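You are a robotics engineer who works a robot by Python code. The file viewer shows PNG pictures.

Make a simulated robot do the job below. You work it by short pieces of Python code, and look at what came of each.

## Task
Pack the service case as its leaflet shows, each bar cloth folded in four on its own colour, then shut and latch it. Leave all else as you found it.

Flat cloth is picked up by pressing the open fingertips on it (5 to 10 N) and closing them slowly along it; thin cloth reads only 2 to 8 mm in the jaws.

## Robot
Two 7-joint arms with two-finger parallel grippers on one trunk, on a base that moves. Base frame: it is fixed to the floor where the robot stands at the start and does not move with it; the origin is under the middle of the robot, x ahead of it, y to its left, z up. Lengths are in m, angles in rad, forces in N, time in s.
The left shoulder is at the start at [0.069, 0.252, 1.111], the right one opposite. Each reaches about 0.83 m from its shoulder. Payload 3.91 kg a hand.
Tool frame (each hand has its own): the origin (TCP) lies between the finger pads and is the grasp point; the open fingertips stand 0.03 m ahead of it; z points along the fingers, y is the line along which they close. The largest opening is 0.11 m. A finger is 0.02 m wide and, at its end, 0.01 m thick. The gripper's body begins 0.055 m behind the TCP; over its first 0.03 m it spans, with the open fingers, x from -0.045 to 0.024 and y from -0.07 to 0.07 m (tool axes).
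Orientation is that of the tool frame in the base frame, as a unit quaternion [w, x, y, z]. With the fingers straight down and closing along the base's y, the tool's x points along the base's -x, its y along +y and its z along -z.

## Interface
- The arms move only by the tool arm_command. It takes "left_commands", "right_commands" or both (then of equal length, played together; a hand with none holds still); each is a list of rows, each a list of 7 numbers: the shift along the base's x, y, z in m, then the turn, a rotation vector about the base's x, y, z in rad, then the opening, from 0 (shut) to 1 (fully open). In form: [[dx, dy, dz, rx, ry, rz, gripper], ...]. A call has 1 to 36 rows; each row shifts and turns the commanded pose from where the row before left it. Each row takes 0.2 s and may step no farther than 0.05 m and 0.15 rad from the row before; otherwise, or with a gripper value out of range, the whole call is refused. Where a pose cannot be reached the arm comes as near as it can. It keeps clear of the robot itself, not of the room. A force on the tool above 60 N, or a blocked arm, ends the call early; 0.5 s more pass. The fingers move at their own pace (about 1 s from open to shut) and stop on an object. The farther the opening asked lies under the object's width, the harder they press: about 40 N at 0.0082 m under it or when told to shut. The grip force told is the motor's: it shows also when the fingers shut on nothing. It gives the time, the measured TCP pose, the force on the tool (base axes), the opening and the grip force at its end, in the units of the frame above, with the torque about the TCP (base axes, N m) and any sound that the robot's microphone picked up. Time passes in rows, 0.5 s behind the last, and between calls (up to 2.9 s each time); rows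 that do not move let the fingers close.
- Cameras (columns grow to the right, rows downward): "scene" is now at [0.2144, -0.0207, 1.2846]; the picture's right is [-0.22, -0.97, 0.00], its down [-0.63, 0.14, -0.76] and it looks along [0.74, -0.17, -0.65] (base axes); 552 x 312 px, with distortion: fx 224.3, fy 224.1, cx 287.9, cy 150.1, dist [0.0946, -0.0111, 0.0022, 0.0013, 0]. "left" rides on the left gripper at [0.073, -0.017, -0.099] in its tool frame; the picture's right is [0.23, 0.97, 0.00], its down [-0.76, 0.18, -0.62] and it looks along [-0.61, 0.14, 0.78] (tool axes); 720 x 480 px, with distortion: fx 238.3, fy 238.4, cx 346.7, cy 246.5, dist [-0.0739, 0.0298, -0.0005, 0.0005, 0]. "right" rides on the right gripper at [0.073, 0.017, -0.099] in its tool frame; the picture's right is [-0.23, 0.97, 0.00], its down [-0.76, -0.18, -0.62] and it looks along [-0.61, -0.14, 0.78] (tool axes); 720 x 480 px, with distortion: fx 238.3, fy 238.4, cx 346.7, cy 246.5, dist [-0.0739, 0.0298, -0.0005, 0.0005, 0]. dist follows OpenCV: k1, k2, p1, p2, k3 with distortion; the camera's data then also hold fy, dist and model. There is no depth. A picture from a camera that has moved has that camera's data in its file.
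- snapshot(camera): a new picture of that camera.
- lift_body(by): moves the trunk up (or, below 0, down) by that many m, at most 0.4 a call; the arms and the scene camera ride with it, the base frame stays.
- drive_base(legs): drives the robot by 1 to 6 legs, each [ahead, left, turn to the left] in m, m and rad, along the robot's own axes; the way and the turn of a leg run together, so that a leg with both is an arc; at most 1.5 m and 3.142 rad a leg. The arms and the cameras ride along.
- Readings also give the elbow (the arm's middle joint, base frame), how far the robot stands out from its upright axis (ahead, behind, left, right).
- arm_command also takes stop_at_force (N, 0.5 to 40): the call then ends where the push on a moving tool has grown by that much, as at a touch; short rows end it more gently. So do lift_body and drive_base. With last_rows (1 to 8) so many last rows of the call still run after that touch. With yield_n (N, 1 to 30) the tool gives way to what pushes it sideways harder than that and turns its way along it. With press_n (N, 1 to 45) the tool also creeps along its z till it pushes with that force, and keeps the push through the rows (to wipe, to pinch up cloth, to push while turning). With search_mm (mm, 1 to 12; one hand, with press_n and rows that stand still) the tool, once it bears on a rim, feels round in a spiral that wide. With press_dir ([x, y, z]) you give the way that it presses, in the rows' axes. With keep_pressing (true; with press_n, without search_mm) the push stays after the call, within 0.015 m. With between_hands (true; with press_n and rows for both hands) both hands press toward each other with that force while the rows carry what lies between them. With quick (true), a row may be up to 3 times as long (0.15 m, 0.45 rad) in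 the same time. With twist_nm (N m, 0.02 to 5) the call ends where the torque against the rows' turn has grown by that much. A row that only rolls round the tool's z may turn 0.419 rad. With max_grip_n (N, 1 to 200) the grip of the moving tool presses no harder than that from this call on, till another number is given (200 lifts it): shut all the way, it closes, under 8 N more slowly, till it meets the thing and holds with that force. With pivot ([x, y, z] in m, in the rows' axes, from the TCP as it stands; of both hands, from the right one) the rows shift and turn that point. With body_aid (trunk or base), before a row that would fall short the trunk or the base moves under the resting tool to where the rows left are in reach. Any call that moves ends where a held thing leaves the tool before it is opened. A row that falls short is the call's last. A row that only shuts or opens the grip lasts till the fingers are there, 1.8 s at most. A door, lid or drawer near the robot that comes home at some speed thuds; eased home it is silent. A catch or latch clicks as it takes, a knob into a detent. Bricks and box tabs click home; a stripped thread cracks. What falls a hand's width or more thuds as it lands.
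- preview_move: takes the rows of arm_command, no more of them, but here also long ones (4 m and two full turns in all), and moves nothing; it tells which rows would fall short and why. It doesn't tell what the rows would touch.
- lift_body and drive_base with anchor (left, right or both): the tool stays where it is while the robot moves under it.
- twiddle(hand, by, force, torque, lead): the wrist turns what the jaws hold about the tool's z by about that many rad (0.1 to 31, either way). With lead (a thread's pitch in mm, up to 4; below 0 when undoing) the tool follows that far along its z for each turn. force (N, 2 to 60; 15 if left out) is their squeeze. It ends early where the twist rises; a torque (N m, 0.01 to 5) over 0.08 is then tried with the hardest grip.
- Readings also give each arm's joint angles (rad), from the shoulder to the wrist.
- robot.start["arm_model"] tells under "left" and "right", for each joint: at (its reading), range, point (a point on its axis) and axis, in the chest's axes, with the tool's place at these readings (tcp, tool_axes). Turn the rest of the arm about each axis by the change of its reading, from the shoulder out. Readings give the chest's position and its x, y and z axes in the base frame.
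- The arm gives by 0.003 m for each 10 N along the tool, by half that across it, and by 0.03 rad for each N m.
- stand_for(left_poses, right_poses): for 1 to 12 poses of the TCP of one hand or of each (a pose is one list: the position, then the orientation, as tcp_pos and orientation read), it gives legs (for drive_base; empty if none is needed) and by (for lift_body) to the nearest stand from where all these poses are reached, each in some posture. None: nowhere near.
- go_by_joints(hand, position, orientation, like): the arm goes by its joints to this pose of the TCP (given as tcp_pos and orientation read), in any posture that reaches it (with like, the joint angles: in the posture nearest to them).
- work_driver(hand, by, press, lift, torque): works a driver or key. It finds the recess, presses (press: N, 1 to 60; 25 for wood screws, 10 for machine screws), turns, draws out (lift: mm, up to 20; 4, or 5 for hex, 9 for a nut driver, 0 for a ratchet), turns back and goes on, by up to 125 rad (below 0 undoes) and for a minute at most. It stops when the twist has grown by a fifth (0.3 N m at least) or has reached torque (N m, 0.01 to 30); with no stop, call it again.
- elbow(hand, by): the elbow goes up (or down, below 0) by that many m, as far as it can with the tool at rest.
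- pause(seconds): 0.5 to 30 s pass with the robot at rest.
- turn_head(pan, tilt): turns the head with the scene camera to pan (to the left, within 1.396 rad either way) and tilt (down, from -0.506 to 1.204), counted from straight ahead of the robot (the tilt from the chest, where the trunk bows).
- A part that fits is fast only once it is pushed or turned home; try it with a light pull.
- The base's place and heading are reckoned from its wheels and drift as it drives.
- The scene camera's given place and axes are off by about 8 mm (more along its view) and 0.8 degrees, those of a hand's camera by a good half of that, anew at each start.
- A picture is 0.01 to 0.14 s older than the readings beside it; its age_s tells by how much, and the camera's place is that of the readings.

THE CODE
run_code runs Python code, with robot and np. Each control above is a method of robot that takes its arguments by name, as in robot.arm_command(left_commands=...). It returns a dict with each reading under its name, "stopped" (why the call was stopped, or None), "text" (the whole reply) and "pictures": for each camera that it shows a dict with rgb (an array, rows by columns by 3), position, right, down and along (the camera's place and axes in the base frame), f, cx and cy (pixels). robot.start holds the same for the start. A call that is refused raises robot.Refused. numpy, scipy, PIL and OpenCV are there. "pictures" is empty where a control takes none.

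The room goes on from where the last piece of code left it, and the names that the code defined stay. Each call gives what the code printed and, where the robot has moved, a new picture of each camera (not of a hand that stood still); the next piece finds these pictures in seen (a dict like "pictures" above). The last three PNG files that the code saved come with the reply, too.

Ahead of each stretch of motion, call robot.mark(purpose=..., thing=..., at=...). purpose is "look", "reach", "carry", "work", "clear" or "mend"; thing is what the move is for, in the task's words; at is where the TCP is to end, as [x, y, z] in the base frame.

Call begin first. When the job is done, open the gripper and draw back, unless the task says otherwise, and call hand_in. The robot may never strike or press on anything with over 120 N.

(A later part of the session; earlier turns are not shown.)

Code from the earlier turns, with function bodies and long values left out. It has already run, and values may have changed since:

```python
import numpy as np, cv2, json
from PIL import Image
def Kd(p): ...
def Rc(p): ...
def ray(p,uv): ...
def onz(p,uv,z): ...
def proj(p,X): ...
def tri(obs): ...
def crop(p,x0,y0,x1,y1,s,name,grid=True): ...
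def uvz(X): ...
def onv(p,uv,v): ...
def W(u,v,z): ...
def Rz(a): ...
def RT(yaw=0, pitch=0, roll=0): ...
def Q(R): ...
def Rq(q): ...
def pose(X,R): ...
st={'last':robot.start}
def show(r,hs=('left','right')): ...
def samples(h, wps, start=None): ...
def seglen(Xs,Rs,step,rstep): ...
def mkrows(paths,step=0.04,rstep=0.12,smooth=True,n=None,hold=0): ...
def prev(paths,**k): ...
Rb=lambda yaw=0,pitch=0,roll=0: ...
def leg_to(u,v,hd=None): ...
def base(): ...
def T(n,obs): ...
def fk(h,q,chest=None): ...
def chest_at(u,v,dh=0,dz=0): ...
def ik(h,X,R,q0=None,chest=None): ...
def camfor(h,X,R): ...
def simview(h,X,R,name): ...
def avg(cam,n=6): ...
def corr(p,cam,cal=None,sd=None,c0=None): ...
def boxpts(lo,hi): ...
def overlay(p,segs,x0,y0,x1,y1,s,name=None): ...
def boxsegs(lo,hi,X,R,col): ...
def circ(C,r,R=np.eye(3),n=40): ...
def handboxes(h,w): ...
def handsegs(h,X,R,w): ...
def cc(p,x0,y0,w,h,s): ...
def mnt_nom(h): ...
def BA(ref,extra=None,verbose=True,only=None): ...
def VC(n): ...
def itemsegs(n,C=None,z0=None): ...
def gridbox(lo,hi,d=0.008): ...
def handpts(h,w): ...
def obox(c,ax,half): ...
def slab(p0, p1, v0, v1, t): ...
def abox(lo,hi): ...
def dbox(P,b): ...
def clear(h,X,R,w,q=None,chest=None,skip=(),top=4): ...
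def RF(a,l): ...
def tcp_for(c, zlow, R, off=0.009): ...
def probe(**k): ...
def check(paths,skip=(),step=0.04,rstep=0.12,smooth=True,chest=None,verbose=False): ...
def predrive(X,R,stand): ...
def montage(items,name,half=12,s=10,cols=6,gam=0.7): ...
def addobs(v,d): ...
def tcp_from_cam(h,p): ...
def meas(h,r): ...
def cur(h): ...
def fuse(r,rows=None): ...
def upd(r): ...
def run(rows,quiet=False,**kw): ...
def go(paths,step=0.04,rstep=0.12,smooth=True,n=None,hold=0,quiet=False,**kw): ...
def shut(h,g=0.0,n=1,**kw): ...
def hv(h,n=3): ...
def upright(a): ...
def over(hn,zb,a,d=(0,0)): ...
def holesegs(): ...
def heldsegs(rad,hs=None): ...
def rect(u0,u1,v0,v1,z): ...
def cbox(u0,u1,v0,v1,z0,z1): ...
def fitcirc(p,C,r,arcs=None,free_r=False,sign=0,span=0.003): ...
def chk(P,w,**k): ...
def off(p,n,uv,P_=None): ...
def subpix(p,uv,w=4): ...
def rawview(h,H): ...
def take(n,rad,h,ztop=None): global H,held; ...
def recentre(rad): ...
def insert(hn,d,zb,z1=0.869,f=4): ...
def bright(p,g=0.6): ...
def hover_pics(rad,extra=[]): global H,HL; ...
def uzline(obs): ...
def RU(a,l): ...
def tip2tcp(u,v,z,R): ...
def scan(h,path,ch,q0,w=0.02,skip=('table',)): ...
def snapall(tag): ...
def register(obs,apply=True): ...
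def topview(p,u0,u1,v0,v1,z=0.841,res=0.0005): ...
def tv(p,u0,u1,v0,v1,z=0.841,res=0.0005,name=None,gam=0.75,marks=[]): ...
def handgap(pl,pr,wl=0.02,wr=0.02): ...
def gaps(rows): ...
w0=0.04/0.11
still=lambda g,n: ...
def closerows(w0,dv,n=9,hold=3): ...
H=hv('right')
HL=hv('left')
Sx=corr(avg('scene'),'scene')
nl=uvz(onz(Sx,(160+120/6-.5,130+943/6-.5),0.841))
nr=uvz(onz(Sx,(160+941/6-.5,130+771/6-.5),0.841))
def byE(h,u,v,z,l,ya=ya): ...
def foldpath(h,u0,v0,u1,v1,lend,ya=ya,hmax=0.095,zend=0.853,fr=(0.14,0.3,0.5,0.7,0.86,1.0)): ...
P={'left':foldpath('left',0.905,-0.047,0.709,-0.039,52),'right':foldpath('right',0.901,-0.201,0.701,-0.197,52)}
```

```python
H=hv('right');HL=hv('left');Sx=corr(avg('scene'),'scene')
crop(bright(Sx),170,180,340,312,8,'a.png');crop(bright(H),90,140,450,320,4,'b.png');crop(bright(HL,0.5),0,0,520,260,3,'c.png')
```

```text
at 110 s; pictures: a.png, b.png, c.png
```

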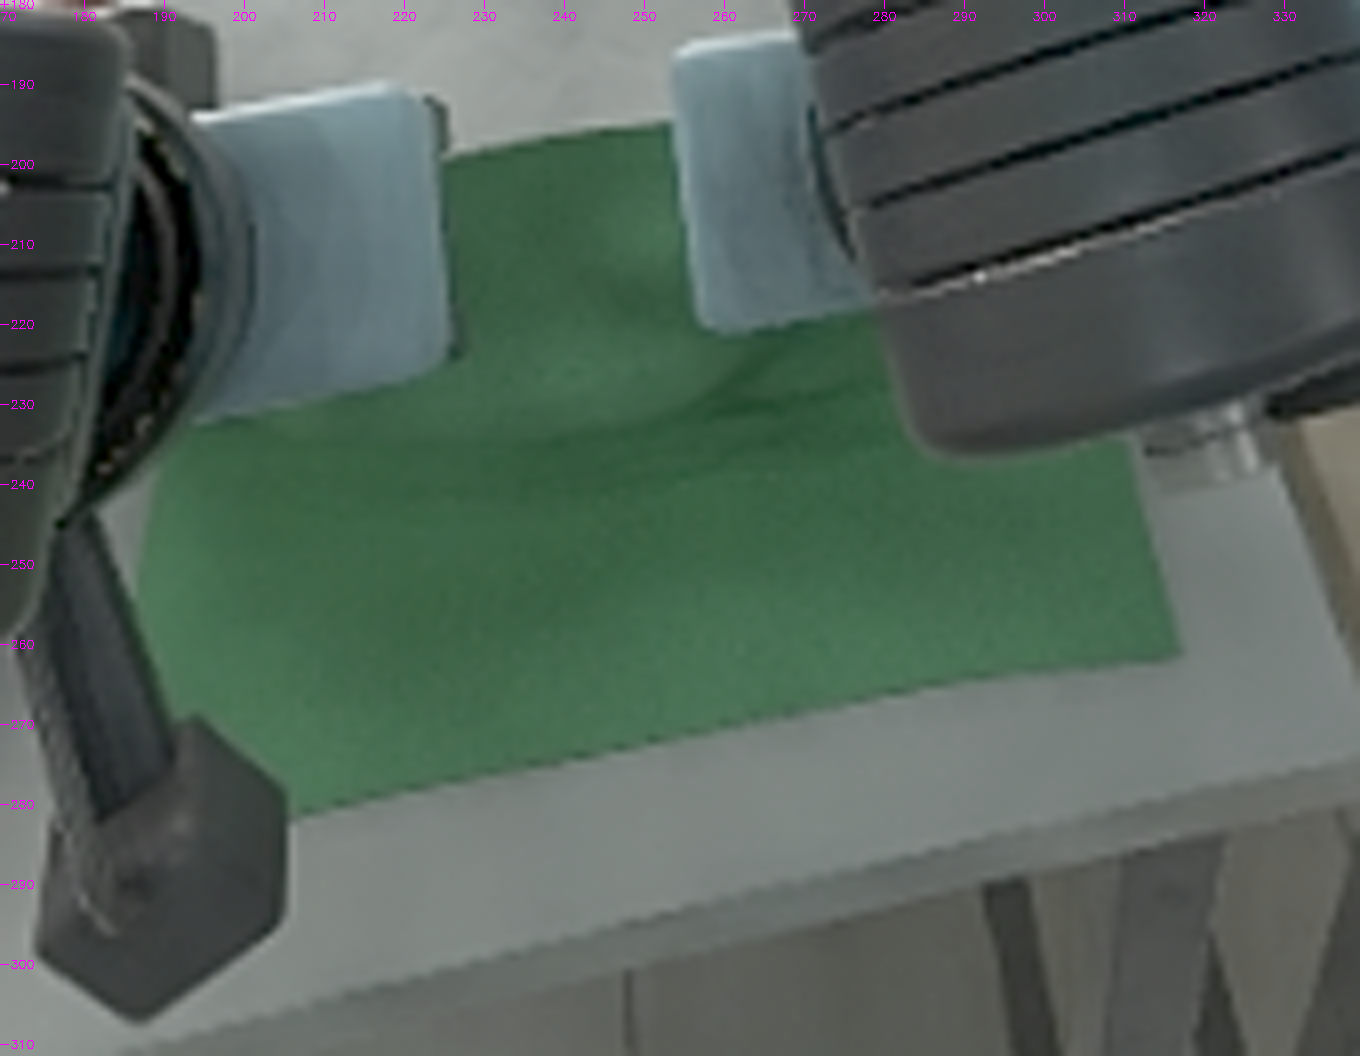

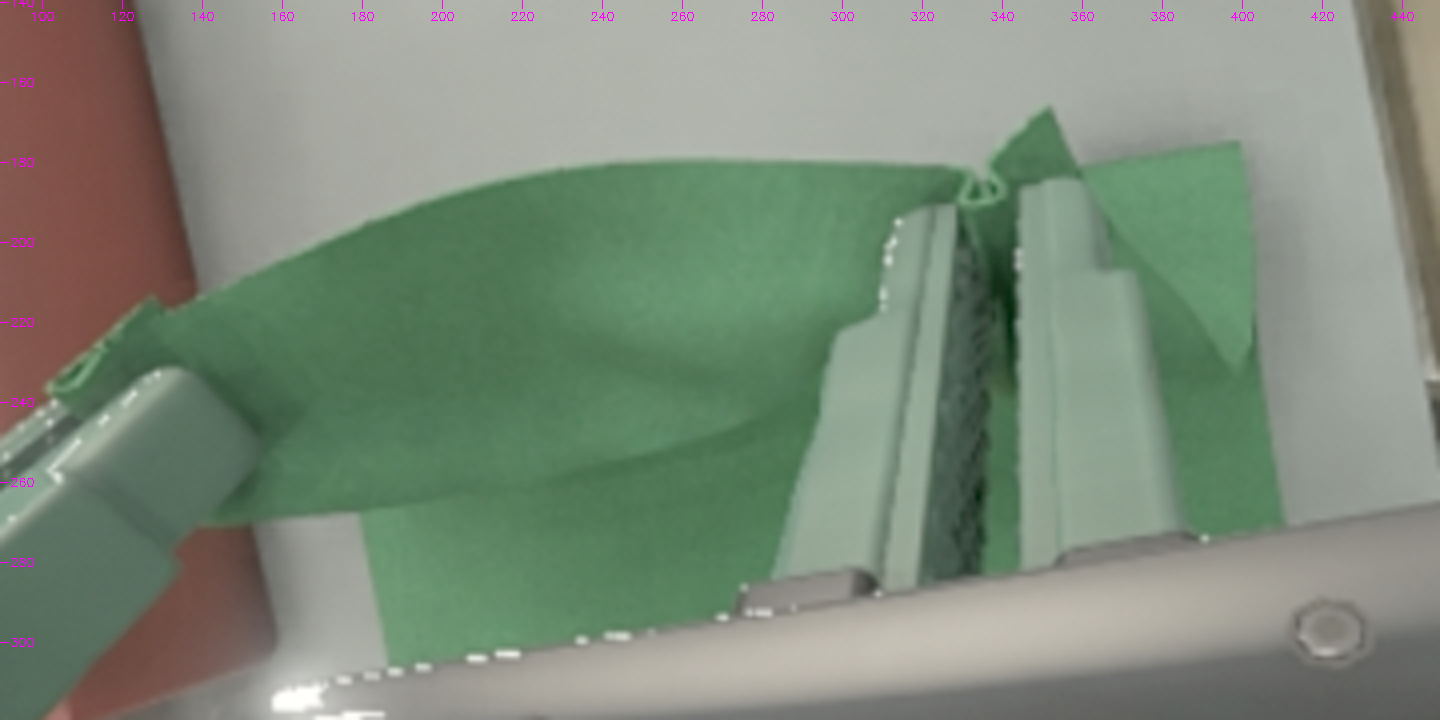

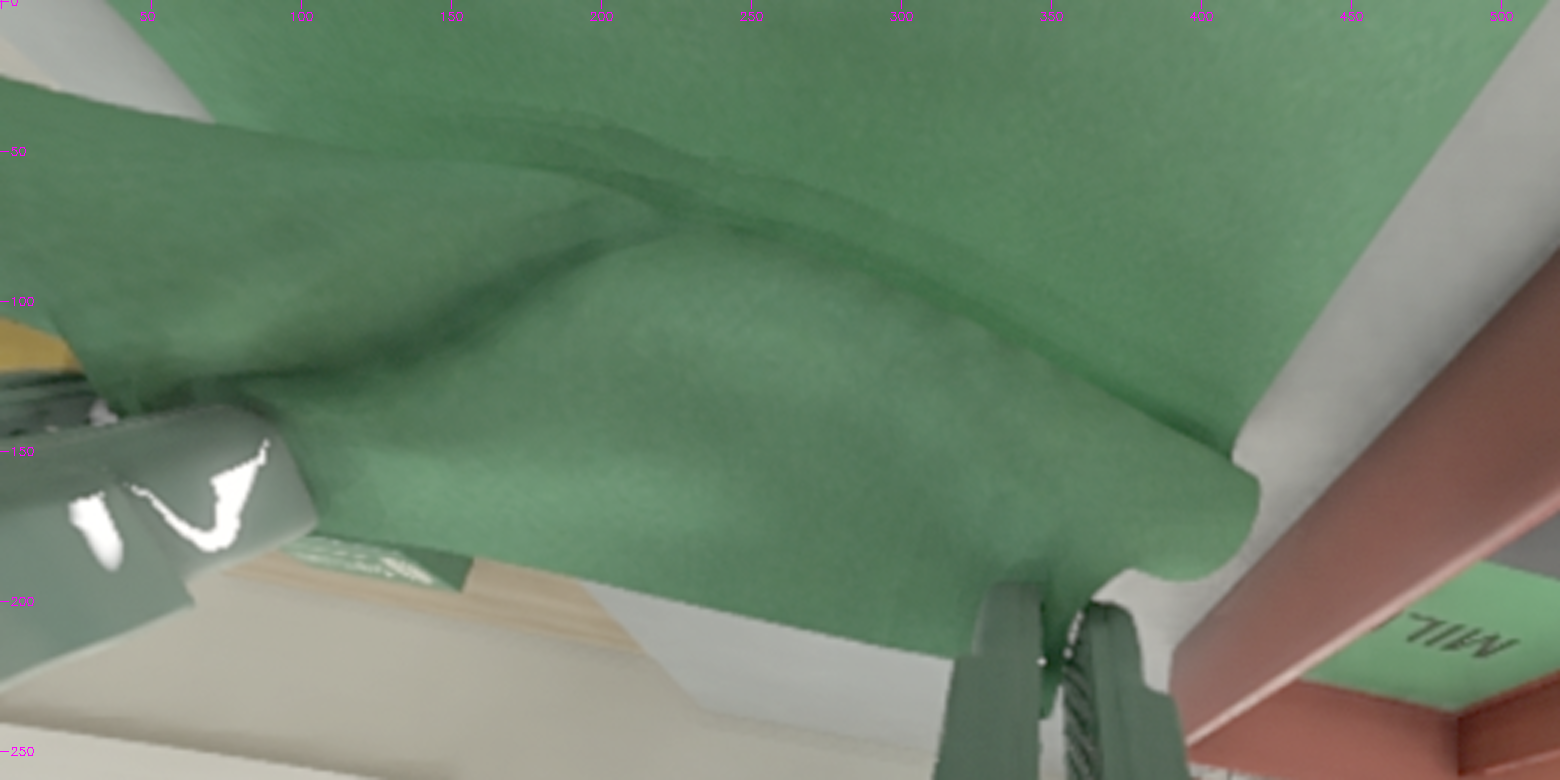

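```python
print(uvz(onz(Sx,(317,261.3),0.841)),uvz(onz(Sx,(206,281.5),0.841)),uvz(onz(H,(399.5,174.5),0.848)))
P={'left':[byE('left',0.718,-0.038,0.882,45),byE('left',0.699,-0.037,0.854,52)],'right':[byE('right',0.711,-0.196,0.882,45),byE('right',0.692,-0.195,0.854,52)]}
r=prev(P,step=0.015,rstep=0.07)
if 'every row' in r['text']:
    r=go(P,step=0.015,rstep=0.07)
    H=hv('right');HL=hv('left')
    crop(bright(H),60,60,480,320,3,'b.png');crop(bright(HL,0.5),0,60,520,320,3,'c.png')
```

```text
[ 0.6729 -0.2357  0.841 ] [ 0.6853 -0.0328  0.841 ] [ 0.7813 -0.2436  0.848 ]
rows 7
every row is in reach
t 111.4 stopped: None
left uvz [ 0.6811 -0.0346  0.8778] z-ax [ 0.7901 -0.0253 -0.6124] y-ax [0.0326 0.9995 0.0008] F [-0.2 -0.4  0.2] T [-0.02 -0.02 -0.02] w 0.0073 gf 18.0
   q [2.061, 0.368, -2.054, 2.447, 0.405, -1.773, 2.135] elbow [0.6606 0.2276 1.0944]
right uvz [ 0.6737 -0.1932  0.8808] z-ax [ 0.7856 -0.0241 -0.6182] y-ax [-0.0316 -0.9995 -0.0013] F [-0.4 -0.4 -0.9] T [ 0.06  0.02 -0.02] w 0.0077 gf 16.1
   q [2.138, 0.257, -2.093, 2.44, -2.599, 1.831, 2.321] elbow [ 0.6763 -0.425   1.12  ]
  > left joints allow a turn about the tool's z of: [2.269, -2.618]
  > right joints allow a turn about the tool's z of: [1.047, -1.92]
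   est left [ 0.6814 -0.0358  0.8786] meanF 
   est right [ 0.6743 -0.1942  0.8804] meanF
at 112 s; pictures: scene, right, left, b.png, c.png
```

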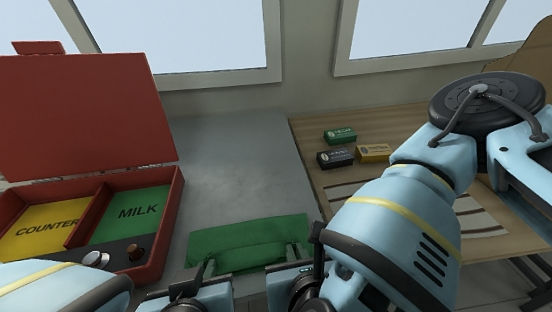

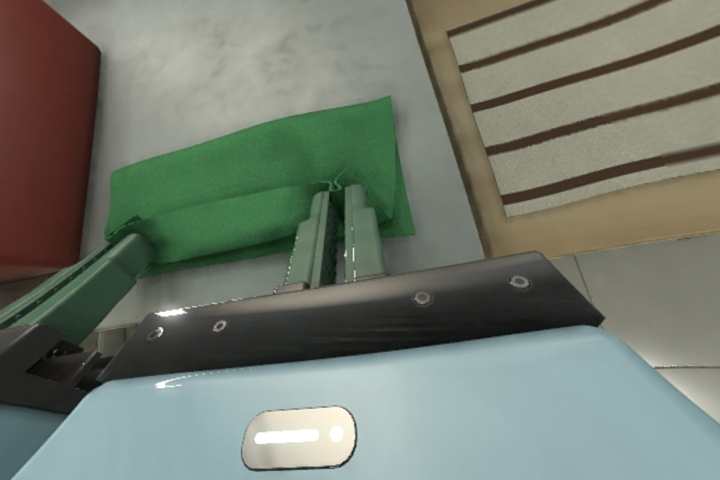

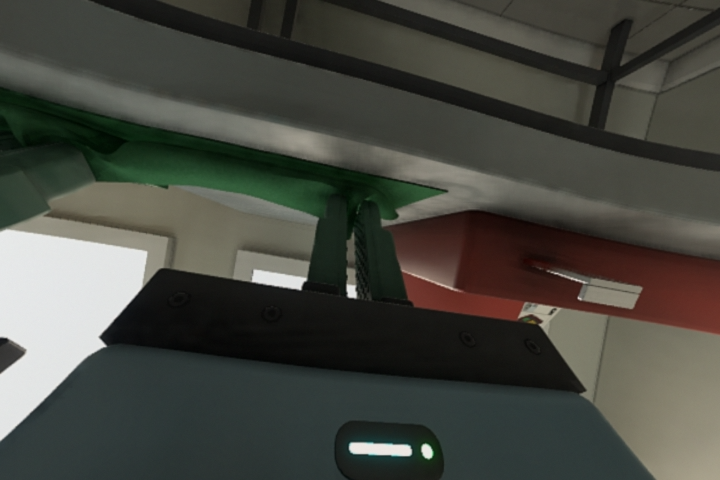

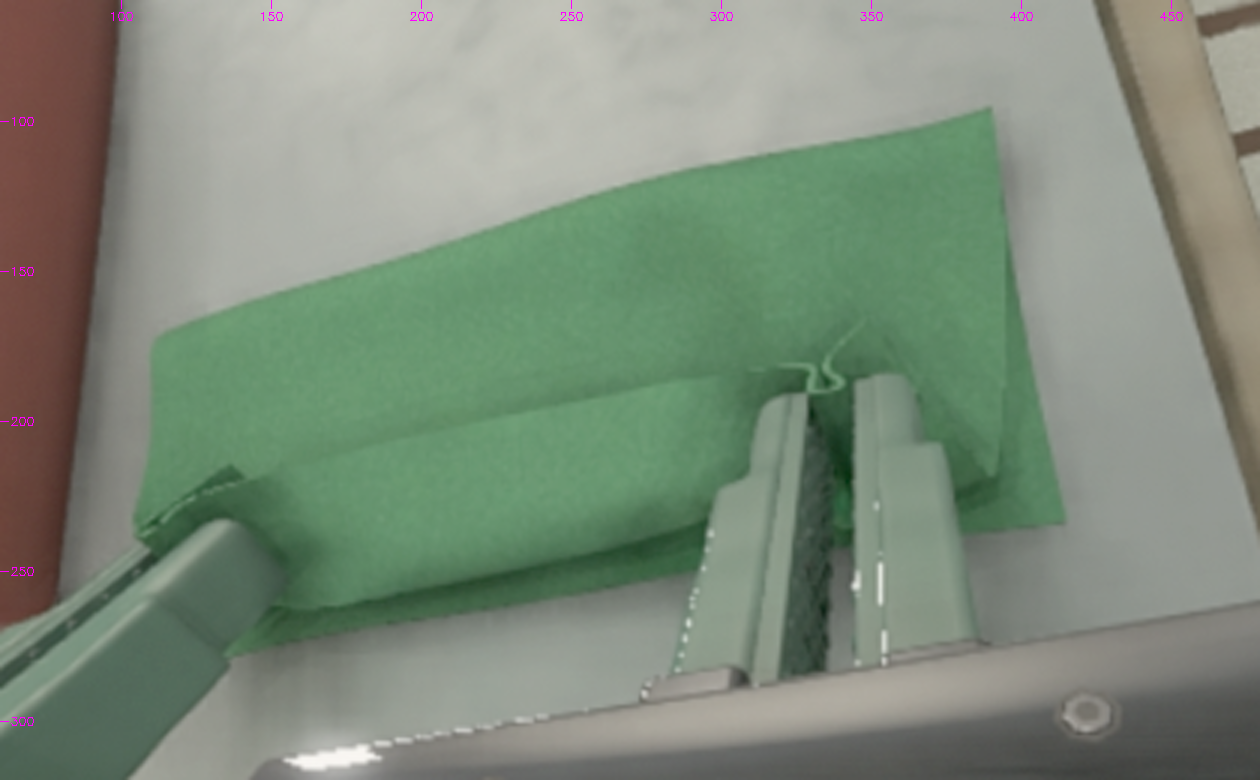

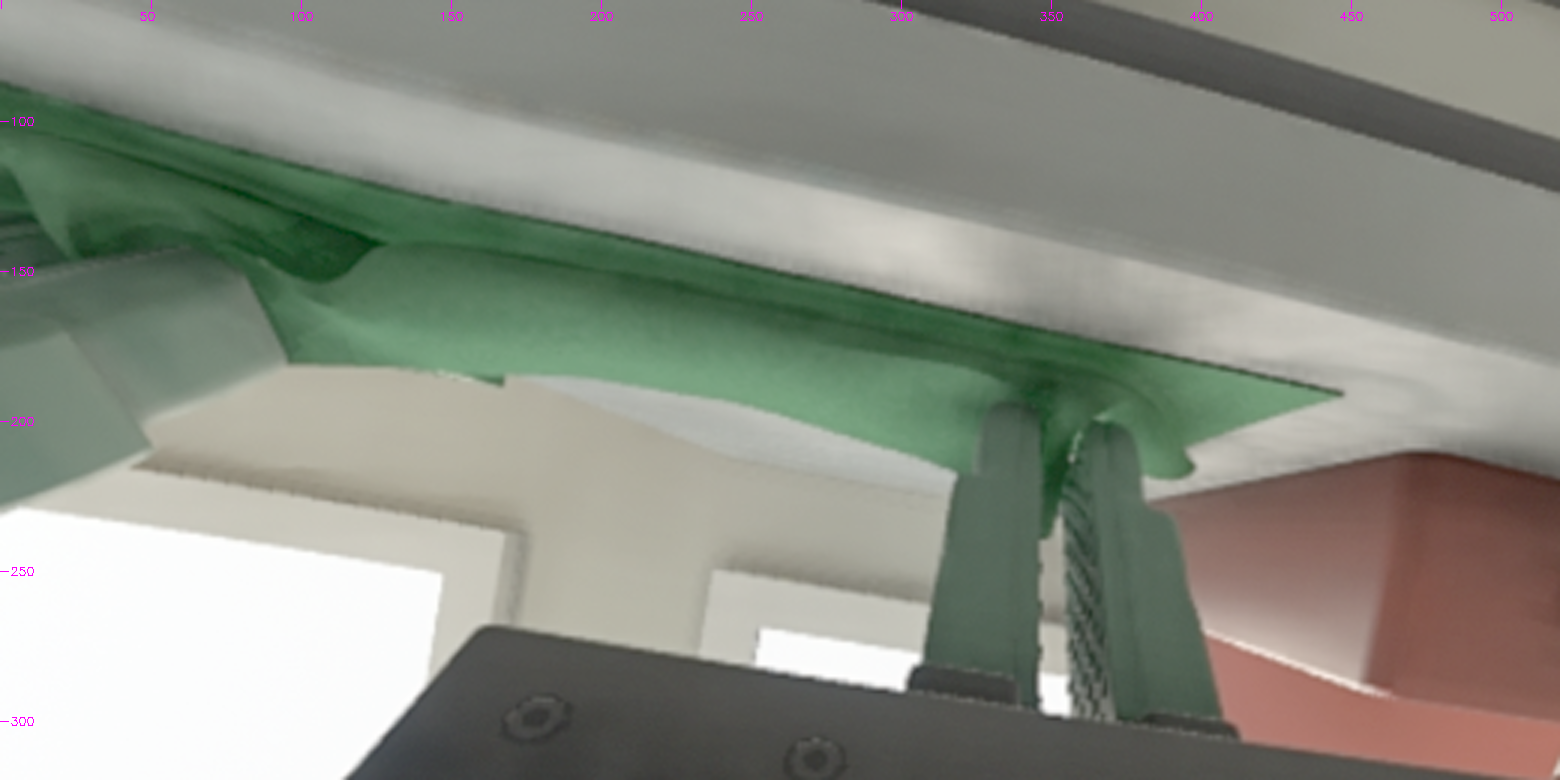

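```python
Sx=corr(avg('scene'),'scene')
a=tv(H,0.63,0.85,-0.28,0.04,z=0.845);b=tv(Sx,0.63,0.85,-0.28,0.04,z=0.845);Image.fromarray(np.hstack([a,b])).save('a.png')
for bu in(0.28,0.24,0.20,0.16):
    ch=chest_at(bu,-0.12,0);print(bu)
    for h,v in(('left',-0.038),('right',-0.196)):
        q=np.array(st['last'][h+'_joint angles'])
        for u,z,l in[(0.82,0.93,45),(0.79,0.92,65),(0.755,0.89,82),(0.72,0.858,95)]:
            X,R=byE(h,u,v,z,l);q,e1,e2=ik(h,X,R,q,ch)
        print('  ',h,q.round(2),round(e1,3),round(e2,2),'elb',uvz(fk(h,q,ch)[2][3]).round(2),clear(h,X,R,0.008,q,ch,top=3))
```

```text
0.28
   left [ 1.54  0.41 -2.1   2.2  -0.85 -2.01  1.77] 0.0 0.0 elb [0.61 0.24 0.94] [(0.007, 'body', 'table'), (0.011, 'fing', 'table'), (0.032, 'upper', 'table')]
   right [ 2.37 -0.4  -2.57  2.23 -2.44  2.01  3.  ] 0.026 0.21 elb [ 0.64 -0.23  1.17] [(0.007, 'body', 'table'), (0.011, 'fing', 'table'), (0.047, 'neck', 'table')]
0.24
   left [ 1.73  0.36 -2.2   2.13 -0.64 -2.01  1.96] 0.0 0.0 elb [0.6  0.23 0.98] [(0.007, 'body', 'table'), (0.011, 'fing', 'table'), (0.039, 'cam', 'table')]
   right [ 2.24 -0.13 -2.57  2.14 -2.86  2.01  2.72] 0.02 0.16 elb [ 0.64 -0.31  1.14] [(0.007, 'body', 'table'), (0.011, 'fing', 'table'), (0.047, 'neck', 'table')]
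0.2
   left [ 1.83  0.33 -2.25  2.04 -0.52 -1.93  2.09] 0.0 0.0 elb [0.58 0.22 1.01] [(0.007, 'body', 'table'), (0.011, 'fing', 'table'), (0.039, 'cam', 'table')]
   right [ 2.21 -0.13 -2.57  2.02 -2.86  2.01  2.69] 0.011 0.11 elb [ 0.6  -0.31  1.13] [(0.007, 'body', 'table'), (0.011, 'fing', 'table'), (0.047, 'neck', 'table')]
0.16
   left [ 1.81  0.37 -2.15  1.94 -0.53 -1.78  2.06] 0.0 0.0 elb [0.53 0.23 1.01] [(0.007, 'body', 'table'), (0.011, 'fing', 'table'), (0.039, 'cam', 'table')]
   right [ 2.21 -0.12 -2.57  1.91 -2.86  1.94  2.67] 0.011 0.11 elb [ 0.56 -0.32  1.13] [(0.007, 'body', 'table'), (0.011, 'fing', 'table'), (0.047, 'neck', 'table')]
at 112 s; pictures: a.png
```

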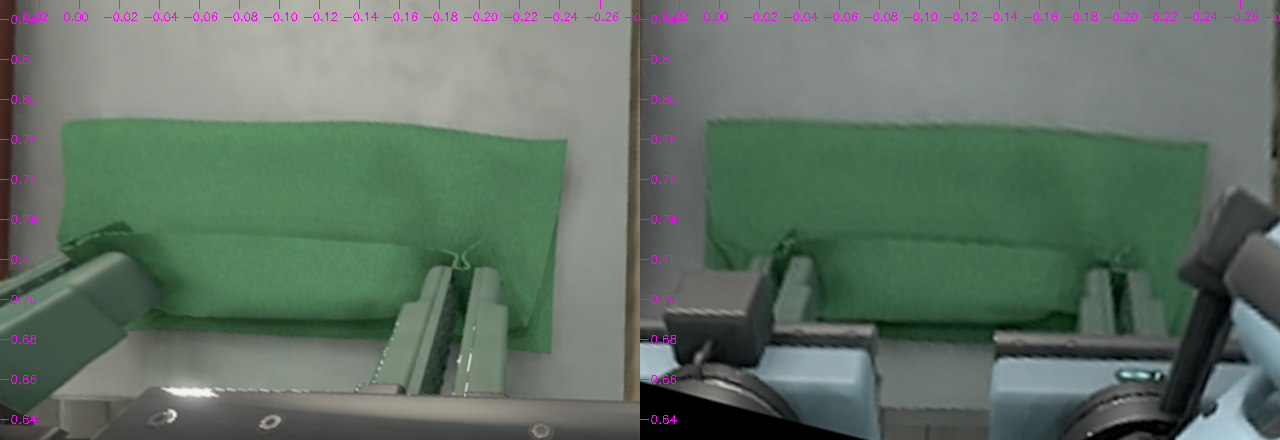

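```python
edge={'left':0.688,'right':0.675};vv={'left':-0.036,'right':-0.196}
def refold(h,pts): return [byE(h,edge[h]+x,vv[h]-0.03*x,0.842+hh,l) for x,hh,l in pts]
back=[(0.05,0.05,48),(0.10,0.10,42),(0.135,0.10,40),(0.165,0.075,42)]
fwd=[(0.13,0.058,54),(0.09,0.042,66),(0.06,0.027,76),(0.036,0.014,84)]
for bu in(0.21,0.19):
    ch=chest_at(bu,-0.12,0);print(bu)
    for h in('left','right'):
        q=np.array(st['last'][h+'_joint angles'])
        for X,R in [cur(h)]+refold(h,back+fwd):
            q,e1,e2=ik(h,X,R,q,ch)
            print('  ',h,q.round(2),round(e1,3),round(e2,2),'elb',uvz(fk(h,q,ch)[2][3]).round(2),clear(h,X,R,0.008,q,ch,top=2))
```

```text
0.21
   left [ 2.12  0.44 -2.03  2.28  0.44 -1.56  2.02] 0.0 0.0 elb [0.59 0.25 1.11] [(0.012, 'fing', 'table'), (0.057, 'body', 'table')]
   left [ 2.21  0.48 -1.93  2.18  0.66 -1.43  1.86] 0.0 0.0 elb [0.59 0.26 1.14] [(0.051, 'fing', 'table'), (0.059, 'body', 'cF')]
   left [ 2.29  0.48 -1.81  1.97  0.94 -1.32  1.59] 0.0 0.0 elb [0.58 0.26 1.17] [(0.081, 'fing', 'cR'), (0.1, 'body', 'cR')]
   left [ 2.28  0.45 -1.8   1.81  1.01 -1.26  1.47] 0.0 0.0 elb [0.59 0.25 1.17] [(0.082, 'fing', 'cR'), (0.101, 'fing', 'table')]
   left [ 2.22  0.42 -1.83  1.71  0.93 -1.18  1.46] 0.0 0.0 elb [0.59 0.24 1.15] [(0.07, 'fing', 'cR'), (0.076, 'body', 'cR')]
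   left [ 2.15  0.47 -1.88  1.95  0.55 -1.31  1.73] 0.0 0.0 elb [0.59 0.26 1.12] [(0.045, 'body', 'cR'), (0.055, 'body', 'cF')]
   left [ 2.06  0.46 -1.98  2.12  0.19 -1.52  1.92] 0.0 0.0 elb [0.59 0.26 1.09] [(0.017, 'cam', 'table'), (0.021, 'body', 'cF')]
   left [ 1.97  0.42 -2.09  2.17 -0.1  -1.71  2.02] 0.0 0.0 elb [0.59 0.24 1.06] [(0.025, 'cam', 'table'), (0.028, 'fing', 'table')]
   left [ 1.89  0.37 -2.19  2.16 -0.3  -1.86  2.07] 0.0 0.0 elb [0.59 0.23 1.04] [(0.012, 'body', 'table'), (0.015, 'fing', 'table')]
   right [ 2.2   0.33 -2.09  2.27 -2.61  1.6   2.17] 0.0 0.0 elb [ 0.6  -0.46  1.13] [(0.014, 'fing', 'table'), (0.062, 'body', 'table')]
   right [ 2.29  0.4  -2.    2.19 -2.43  1.46  2.  ] 0.0 0.0 elb [ 0.59 -0.48  1.17] [(0.051, 'fing', 'table'), (0.086, 'body', 'table')]
   right [ 2.37  0.44 -1.89  2.   -2.16  1.33  1.72] 0.0 0.0 elb [ 0.58 -0.49  1.19] [(0.101, 'fing', 'table'), (0.145, 'body', 'table')]
   right [ 2.35  0.42 -1.88  1.85 -2.1   1.27  1.6 ] 0.0 0.0 elb [ 0.58 -0.48  1.19] [(0.101, 'fing', 'table'), (0.148, 'body', 'table')]
   right [ 2.29  0.4  -1.91  1.75 -2.19  1.2   1.59] 0.0 0.0 elb [ 0.59 -0.47  1.17] [(0.076, 'fing', 'table'), (0.12, 'body', 'table')]
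   right [ 2.23  0.41 -1.97  1.98 -2.55  1.36  1.87] 0.0 0.0 elb [ 0.59 -0.48  1.15] [(0.059, 'fing', 'table'), (0.084, 'body', 'table')]
   right [ 2.16  0.37 -2.09  2.13 -2.86  1.6   2.08] 0.0 0.0 elb [ 0.6  -0.47  1.12] [(0.043, 'fing', 'table'), (0.048, 'body', 'table')]
   right [ 2.31  0.07 -2.44  2.17 -2.86  1.77  2.54] 0.0 0.0 elb [ 0.61 -0.38  1.16] [(0.017, 'body', 'table'), (0.028, 'fing', 'table')]
   right [ 2.25 -0.09 -2.57  2.15 -2.86  1.97  2.71] 0.0 0.0 elb [ 0.61 -0.32  1.14] [(0.015, 'fing', 'table'), (0.022, 'body', 'table')]
0.19
   left [ 2.13  0.45 -2.03  2.22  0.45 -1.5   1.99] 0.0 0.0 elb [0.57 0.25 1.11] [(0.012, 'fing', 'table'), (0.057, 'body', 'table')]
   left [ 2.22  0.48 -1.93  2.11  0.67 -1.38  1.82] 0.0 0.0 elb [0.57 0.26 1.14] [(0.051, 'fing', 'table'), (0.059, 'body', 'cF')]
   left [ 2.29  0.47 -1.82  1.89  0.96 -1.28  1.55] 0.0 0.0 elb [0.56 0.26 1.17] [(0.081, 'fing', 'cR'), (0.1, 'body', 'cR')]
   left [ 2.28  0.43 -1.81  1.73  1.03 -1.22  1.42] 0.0 0.0 elb [0.57 0.24 1.17] [(0.082, 'fing', 'cR'), (0.101, 'fing', 'table')]
   left [ 2.22  0.39 -1.84  1.62  0.95 -1.14  1.41] 0.0 0.0 elb [0.58 0.23 1.15] [(0.07, 'fing', 'cR'), (0.076, 'body', 'cR')]
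   left [ 2.15  0.45 -1.88  1.88  0.56 -1.26  1.7 ] 0.0 0.0 elb [0.57 0.25 1.12] [(0.045, 'body', 'cR'), (0.055, 'body', 'cF')]
   left [ 2.05  0.46 -1.96  2.05  0.19 -1.46  1.9 ] 0.0 0.0 elb [0.57 0.26 1.09] [(0.017, 'cam', 'table'), (0.021, 'body', 'cF')]
   left [ 1.97  0.43 -2.07  2.11 -0.09 -1.64  2.  ] 0.0 0.0 elb [0.57 0.25 1.06] [(0.025, 'cam', 'table'), (0.028, 'fing', 'table')]
   left [ 1.89  0.38 -2.16  2.11 -0.3  -1.79  2.06] 0.0 0.0 elb [0.57 0.23 1.04] [(0.012, 'body', 'table'), (0.015, 'fing', 'table')]
   right [ 2.21  0.34 -2.09  2.21 -2.6   1.54  2.13] 0.0 0.0 elb [ 0.58 -0.46  1.14] [(0.014, 'fing', 'table'), (0.062, 'body', 'table')]
   right [ 2.29  0.4  -2.01  2.13 -2.42  1.41  1.96] 0.0 0.0 elb [ 0.57 -0.48  1.17] [(0.051, 'fing', 'table'), (0.086, 'body', 'table')]
   right [ 2.36  0.43 -1.9   1.92 -2.15  1.29  1.68] 0.0 0.0 elb [ 0.56 -0.48  1.19] [(0.101, 'fing', 'table'), (0.145, 'body', 'table')]
   right [ 2.35  0.4  -1.89  1.77 -2.09  1.23  1.55] 0.0 0.0 elb [ 0.57 -0.48  1.19] [(0.101, 'fing', 'table'), (0.148, 'body', 'table')]
   right [ 2.29  0.37 -1.92  1.67 -2.16  1.16  1.54] 0.0 0.0 elb [ 0.57 -0.47  1.17] [(0.076, 'fing', 'table'), (0.12, 'body', 'table')]
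   right [ 2.23  0.4  -1.97  1.91 -2.54  1.3   1.83] 0.0 0.0 elb [ 0.57 -0.48  1.15] [(0.059, 'fing', 'table'), (0.084, 'body', 'table')]
   right [ 2.15  0.37 -2.07  2.07 -2.86  1.54  2.05] 0.0 0.0 elb [ 0.58 -0.47  1.12] [(0.043, 'fing', 'table'), (0.048, 'body', 'table')]
   right [ 2.33  0.07 -2.46  2.12 -2.86  1.69  2.53] 0.0 0.0 elb [ 0.59 -0.38  1.17] [(0.017, 'body', 'table'), (0.028, 'fing', 'table')]
   right [ 2.27 -0.08 -2.57  2.1  -2.86  1.9   2.69] 0.001 0.01 elb [ 0.59 -0.33  1.15] [(0.015, 'fing', 'table'), (0.022, 'body', 'table')]
at 112 s; pictures: none, as the robot has not moved
```

```python
P={h:refold(h,back) for h in('left','right')}
robot.mark(purpose='mend',thing='green bar cloth',at=refold('right',fwd)[-1][0].tolist())
r=upd(robot.drive_base(legs=[[-0.07,0,0]],anchor='both'));show(r);print(base())
if not r['stopped']:
    r=prev(P,step=0.02,rstep=0.08)
    if 'every row' in r['text']:
        r=go(P,step=0.02,rstep=0.08)
        H=hv('right');HL=hv('left');Sx=corr(avg('scene'),'scene')
        crop(bright(Sx),170,130,350,290,7,'a.png')
```

```text
t 113.7 stopped: None
left uvz [ 0.6845 -0.0334  0.8773] z-ax [ 0.7897 -0.0217 -0.6131] y-ax [0.0279 0.9996 0.0007] F [-0.4  0.6  0.9] T [-0.01 -0.    0.02] w 0.0073 gf 18.0
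   q [2.112, 0.431, -2.037, 2.262, 0.431, -1.539, 2.012] elbow [0.5859 0.2512 1.1142]
right uvz [ 0.678  -0.1914  0.8812] z-ax [ 0.784  -0.0216 -0.6204] y-ax [-0.0288 -0.9996 -0.0017] F [ 0.5  0.4 -0.1] T [-0.02  0.   -0.02] w 0.0077 gf 15.6
   q [2.192, 0.332, -2.1, 2.262, -2.604, 1.597, 2.18] elbow [ 0.6073 -0.4529  1.1379]
(array([ 0.2102, -0.1223]), np.float64(0.016867545706064246))
rows 11
every row is in reach
t 116.6 stopped: None
left uvz [ 0.839  -0.041   0.9486] z-ax [ 0.6692 -0.0189 -0.7428] y-ax [ 0.0277  0.9996 -0.0004] F [ 0.6 -0.2  0.4] T [-0.03 -0.02  0.04] w 0.0073 gf 17.5
   q [2.238, 0.394, -1.854, 1.696, 0.941, -1.162, 1.47] elbow [0.5866 0.2389 1.1549]
right uvz [ 0.8257 -0.2003  0.9436] z-ax [ 0.6676 -0.018  -0.7443] y-ax [-0.029  -0.9996 -0.0018] F [-0.2  0.3  0. ] T [0.02 0.02 0.01] w 0.0077 gf 15.9
   q [2.304, 0.405, -1.946, 1.768, -2.185, 1.189, 1.625] elbow [ 0.5958 -0.4725  1.1745]
  > left joints allow a turn about the tool's z of: [4.887, -2.793]
  > right joints allow a turn about the tool's z of: [2.094, -4.887]
   est left [ 0.8397 -0.0407  0.947 ] meanF 
   est right [ 0.8263 -0.2004  0.9445] meanF
at 117 s; pictures: scene, right, left, a.png
```

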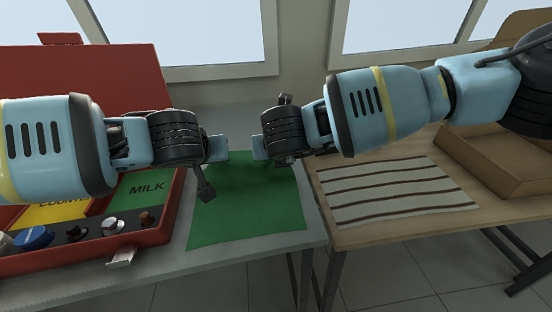

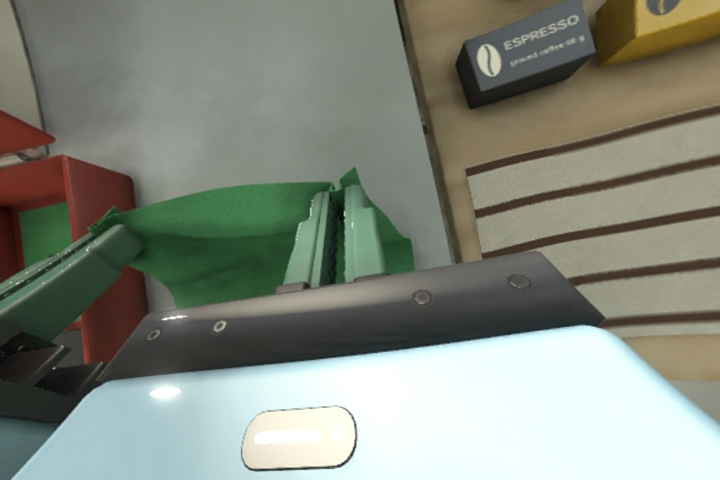

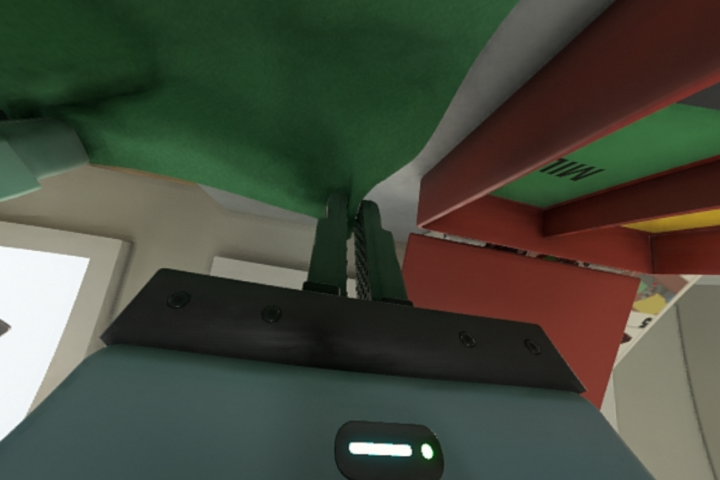

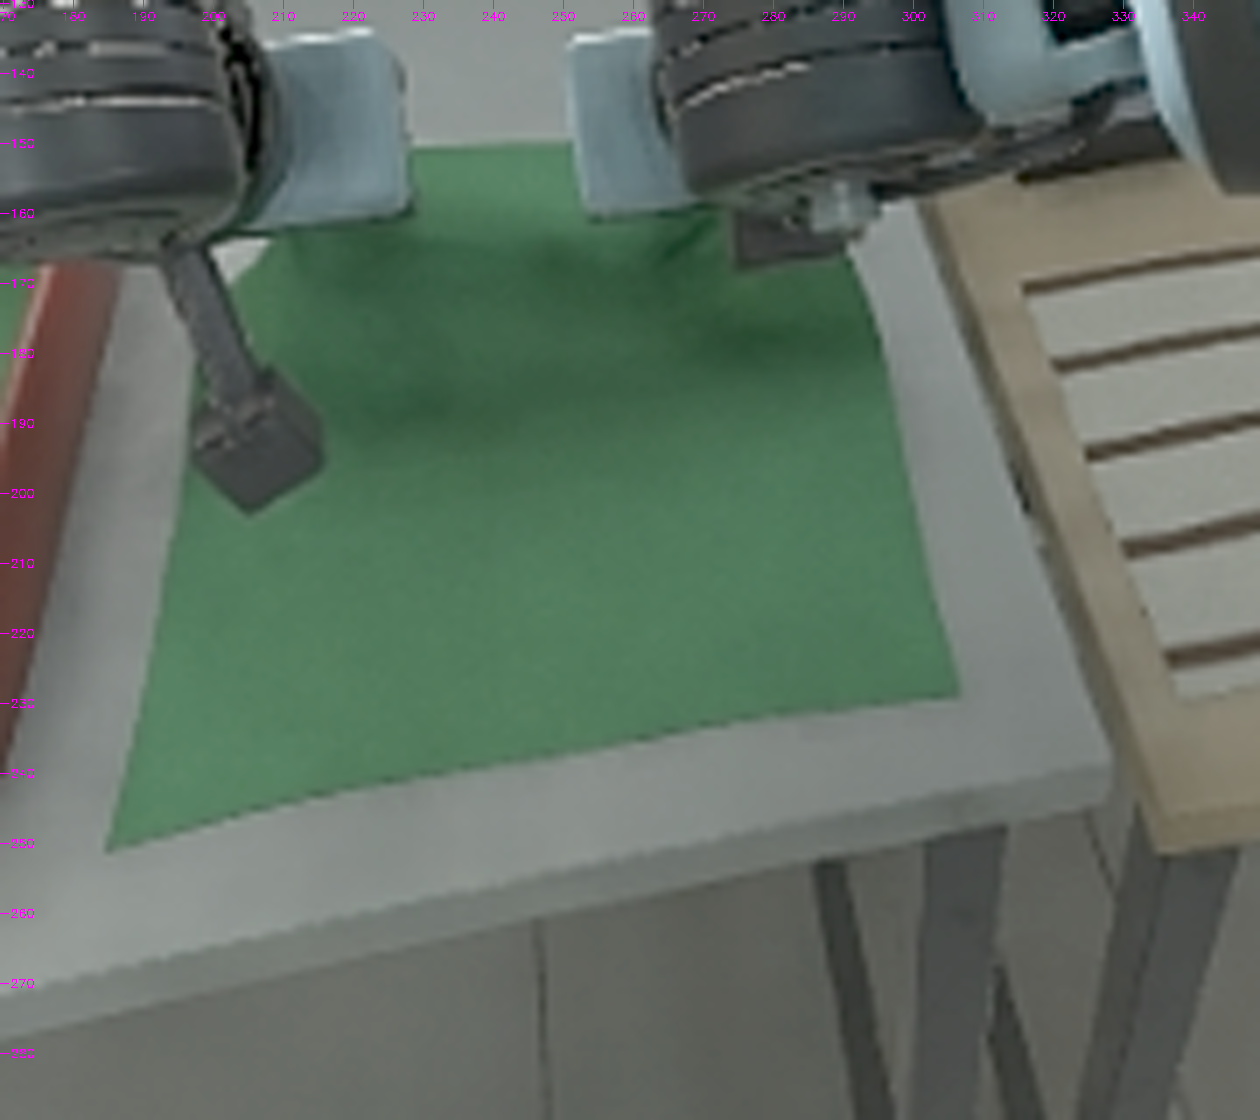

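```python
nl=uvz(onz(Sx,(184.6,251.3),0.841));nr=uvz(onz(Sx,(306.6,228.8),0.841));print(nl,nr)
edge={'left':nl[0],'right':nr[0]+0.002};vv={'left':nl[1]-0.044,'right':nr[1]+0.0435};print(edge,vv)
P={h:refold(h,fwd) for h in('left','right')}
check(P,step=0.015,rstep=0.07)
r=prev(P,step=0.015,rstep=0.07)
```

```text
[0.6835 0.0129 0.841 ] [ 0.6743 -0.2351  0.841 ]
{'left': np.float64(0.6834961481132977), 'right': np.float64(0.6763447603453637)} {'left': np.float64(-0.03110889287487091), 'right': np.float64(-0.19163672821945515)}
left 12 rows; ik err 0.0 q [ 1.91  0.35 -2.23  2.16 -0.3  -1.86  2.11] [(0.015, 'body', 'table', 11), (0.015, 'fing', 'table', 11), (0.02, 'body', 'cF', 6), (0.02, 'body', 'cR', 6), (0.021, 'cam', 'table', 7)]
right 12 rows; ik err 0.0 q [ 2.23 -0.09 -2.56  2.14 -2.86  1.98  2.71] [(0.015, 'body', 'table', 9), (0.015, 'fing', 'table', 11)]
rows 12
every row is in reach
at 117 s; pictures: scene
```

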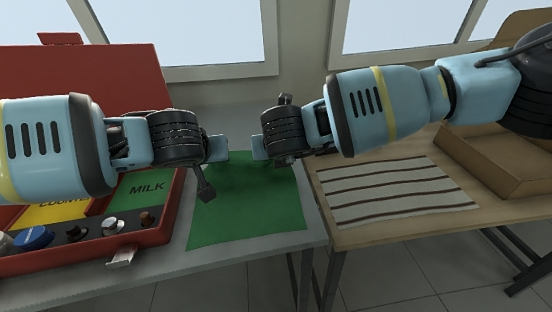

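```python
r=go(P,step=0.015,rstep=0.06)
H=hv('right');HL=hv('left');Sx=corr(avg('scene'),'scene')
a=tv(H,0.63,0.85,-0.28,0.04,z=0.845);b=tv(Sx,0.63,0.85,-0.28,0.04,z=0.845);Image.fromarray(np.hstack([a,b])).save('a.png')
crop(bright(H),60,60,480,320,3,'b.png')
```

```text
t 120.1 stopped: None
left uvz [ 0.6907 -0.03    0.8681] z-ax [ 0.9945 -0.0345 -0.0989] y-ax [ 0.0346  0.9994 -0.001 ] F [ 0.1  0.7 -0.3] T [ 0.02  0.01 -0.01] w 0.0073 gf 17.6
   q [1.836, 0.401, -2.154, 2.159, -0.37, -1.829, 2.018] elbow [0.5757 0.2431 1.0225]
right uvz [ 0.6847 -0.1913  0.87  ] z-ax [ 0.994  -0.0332 -0.1042] y-ax [-0.0331 -0.9994  0.0033] F [0.2 0.4 0.2] T [0.03 0.02 0.01] w 0.0077 gf 16.0
   q [2.232, -0.087, -2.56, 2.138, -2.857, 1.974, 2.702] elbow [ 0.6105 -0.3207  1.1415]
  > left joints allow a turn about the tool's z of: [5.585, -2.443]
  > right joints allow a turn about the tool's z of: [0.175, -5.585]
   est left [ 0.6909 -0.0307  0.8688] meanF 
   est right [ 0.684  -0.1921  0.8695] meanF
at 120 s; pictures: scene, right, left, a.png, b.png
```

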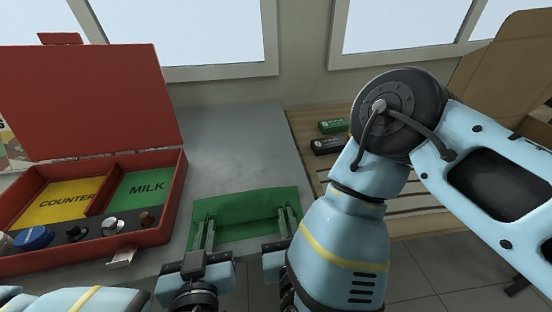

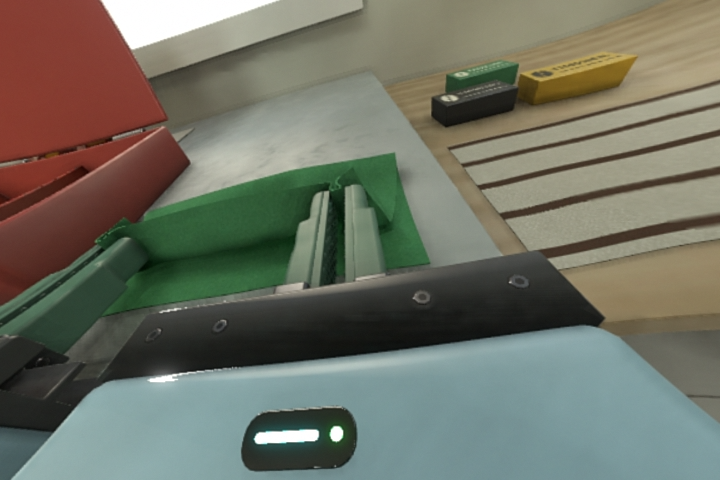

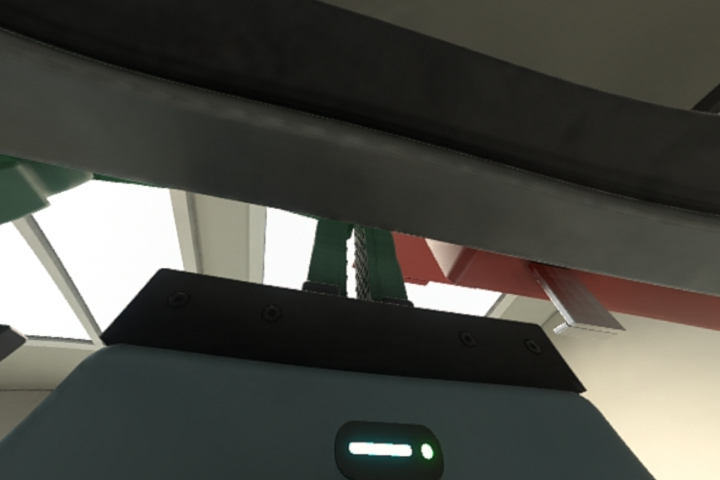

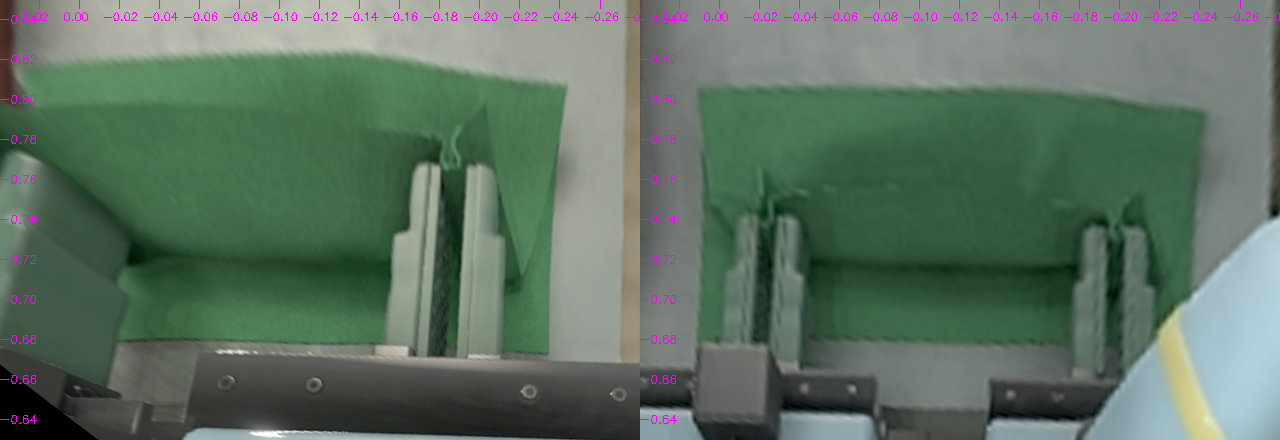

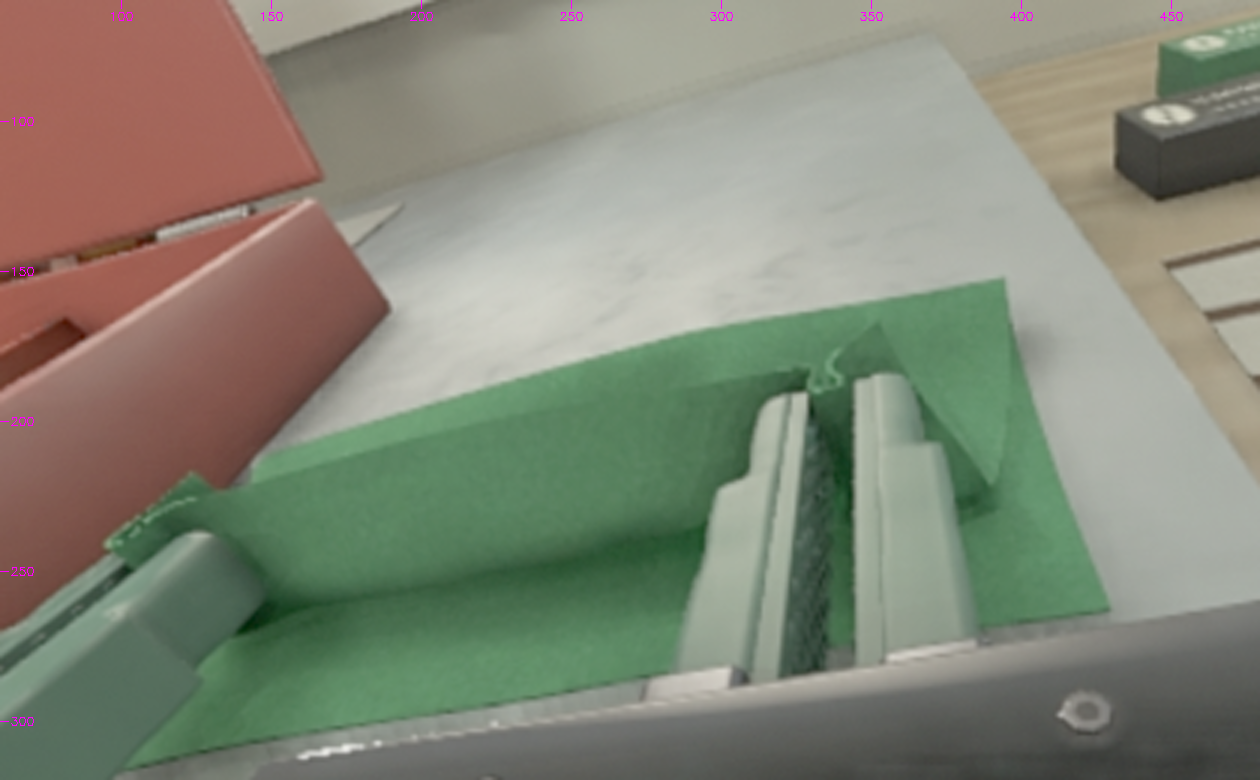

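```python
S=corr(avg('scene'),'scene');L=hv('left');Rr=hv('right')
Image.fromarray(cv2.resize(S['rgb'],None,fx=2,fy=2,interpolation=cv2.INTER_CUBIC)).save('s.png')
Image.fromarray(L['rgb']).save('l.png');Image.fromarray(Rr['rgb']).save('r.png')
```

```text
at 120 s; pictures: s.png, l.png, r.png
```

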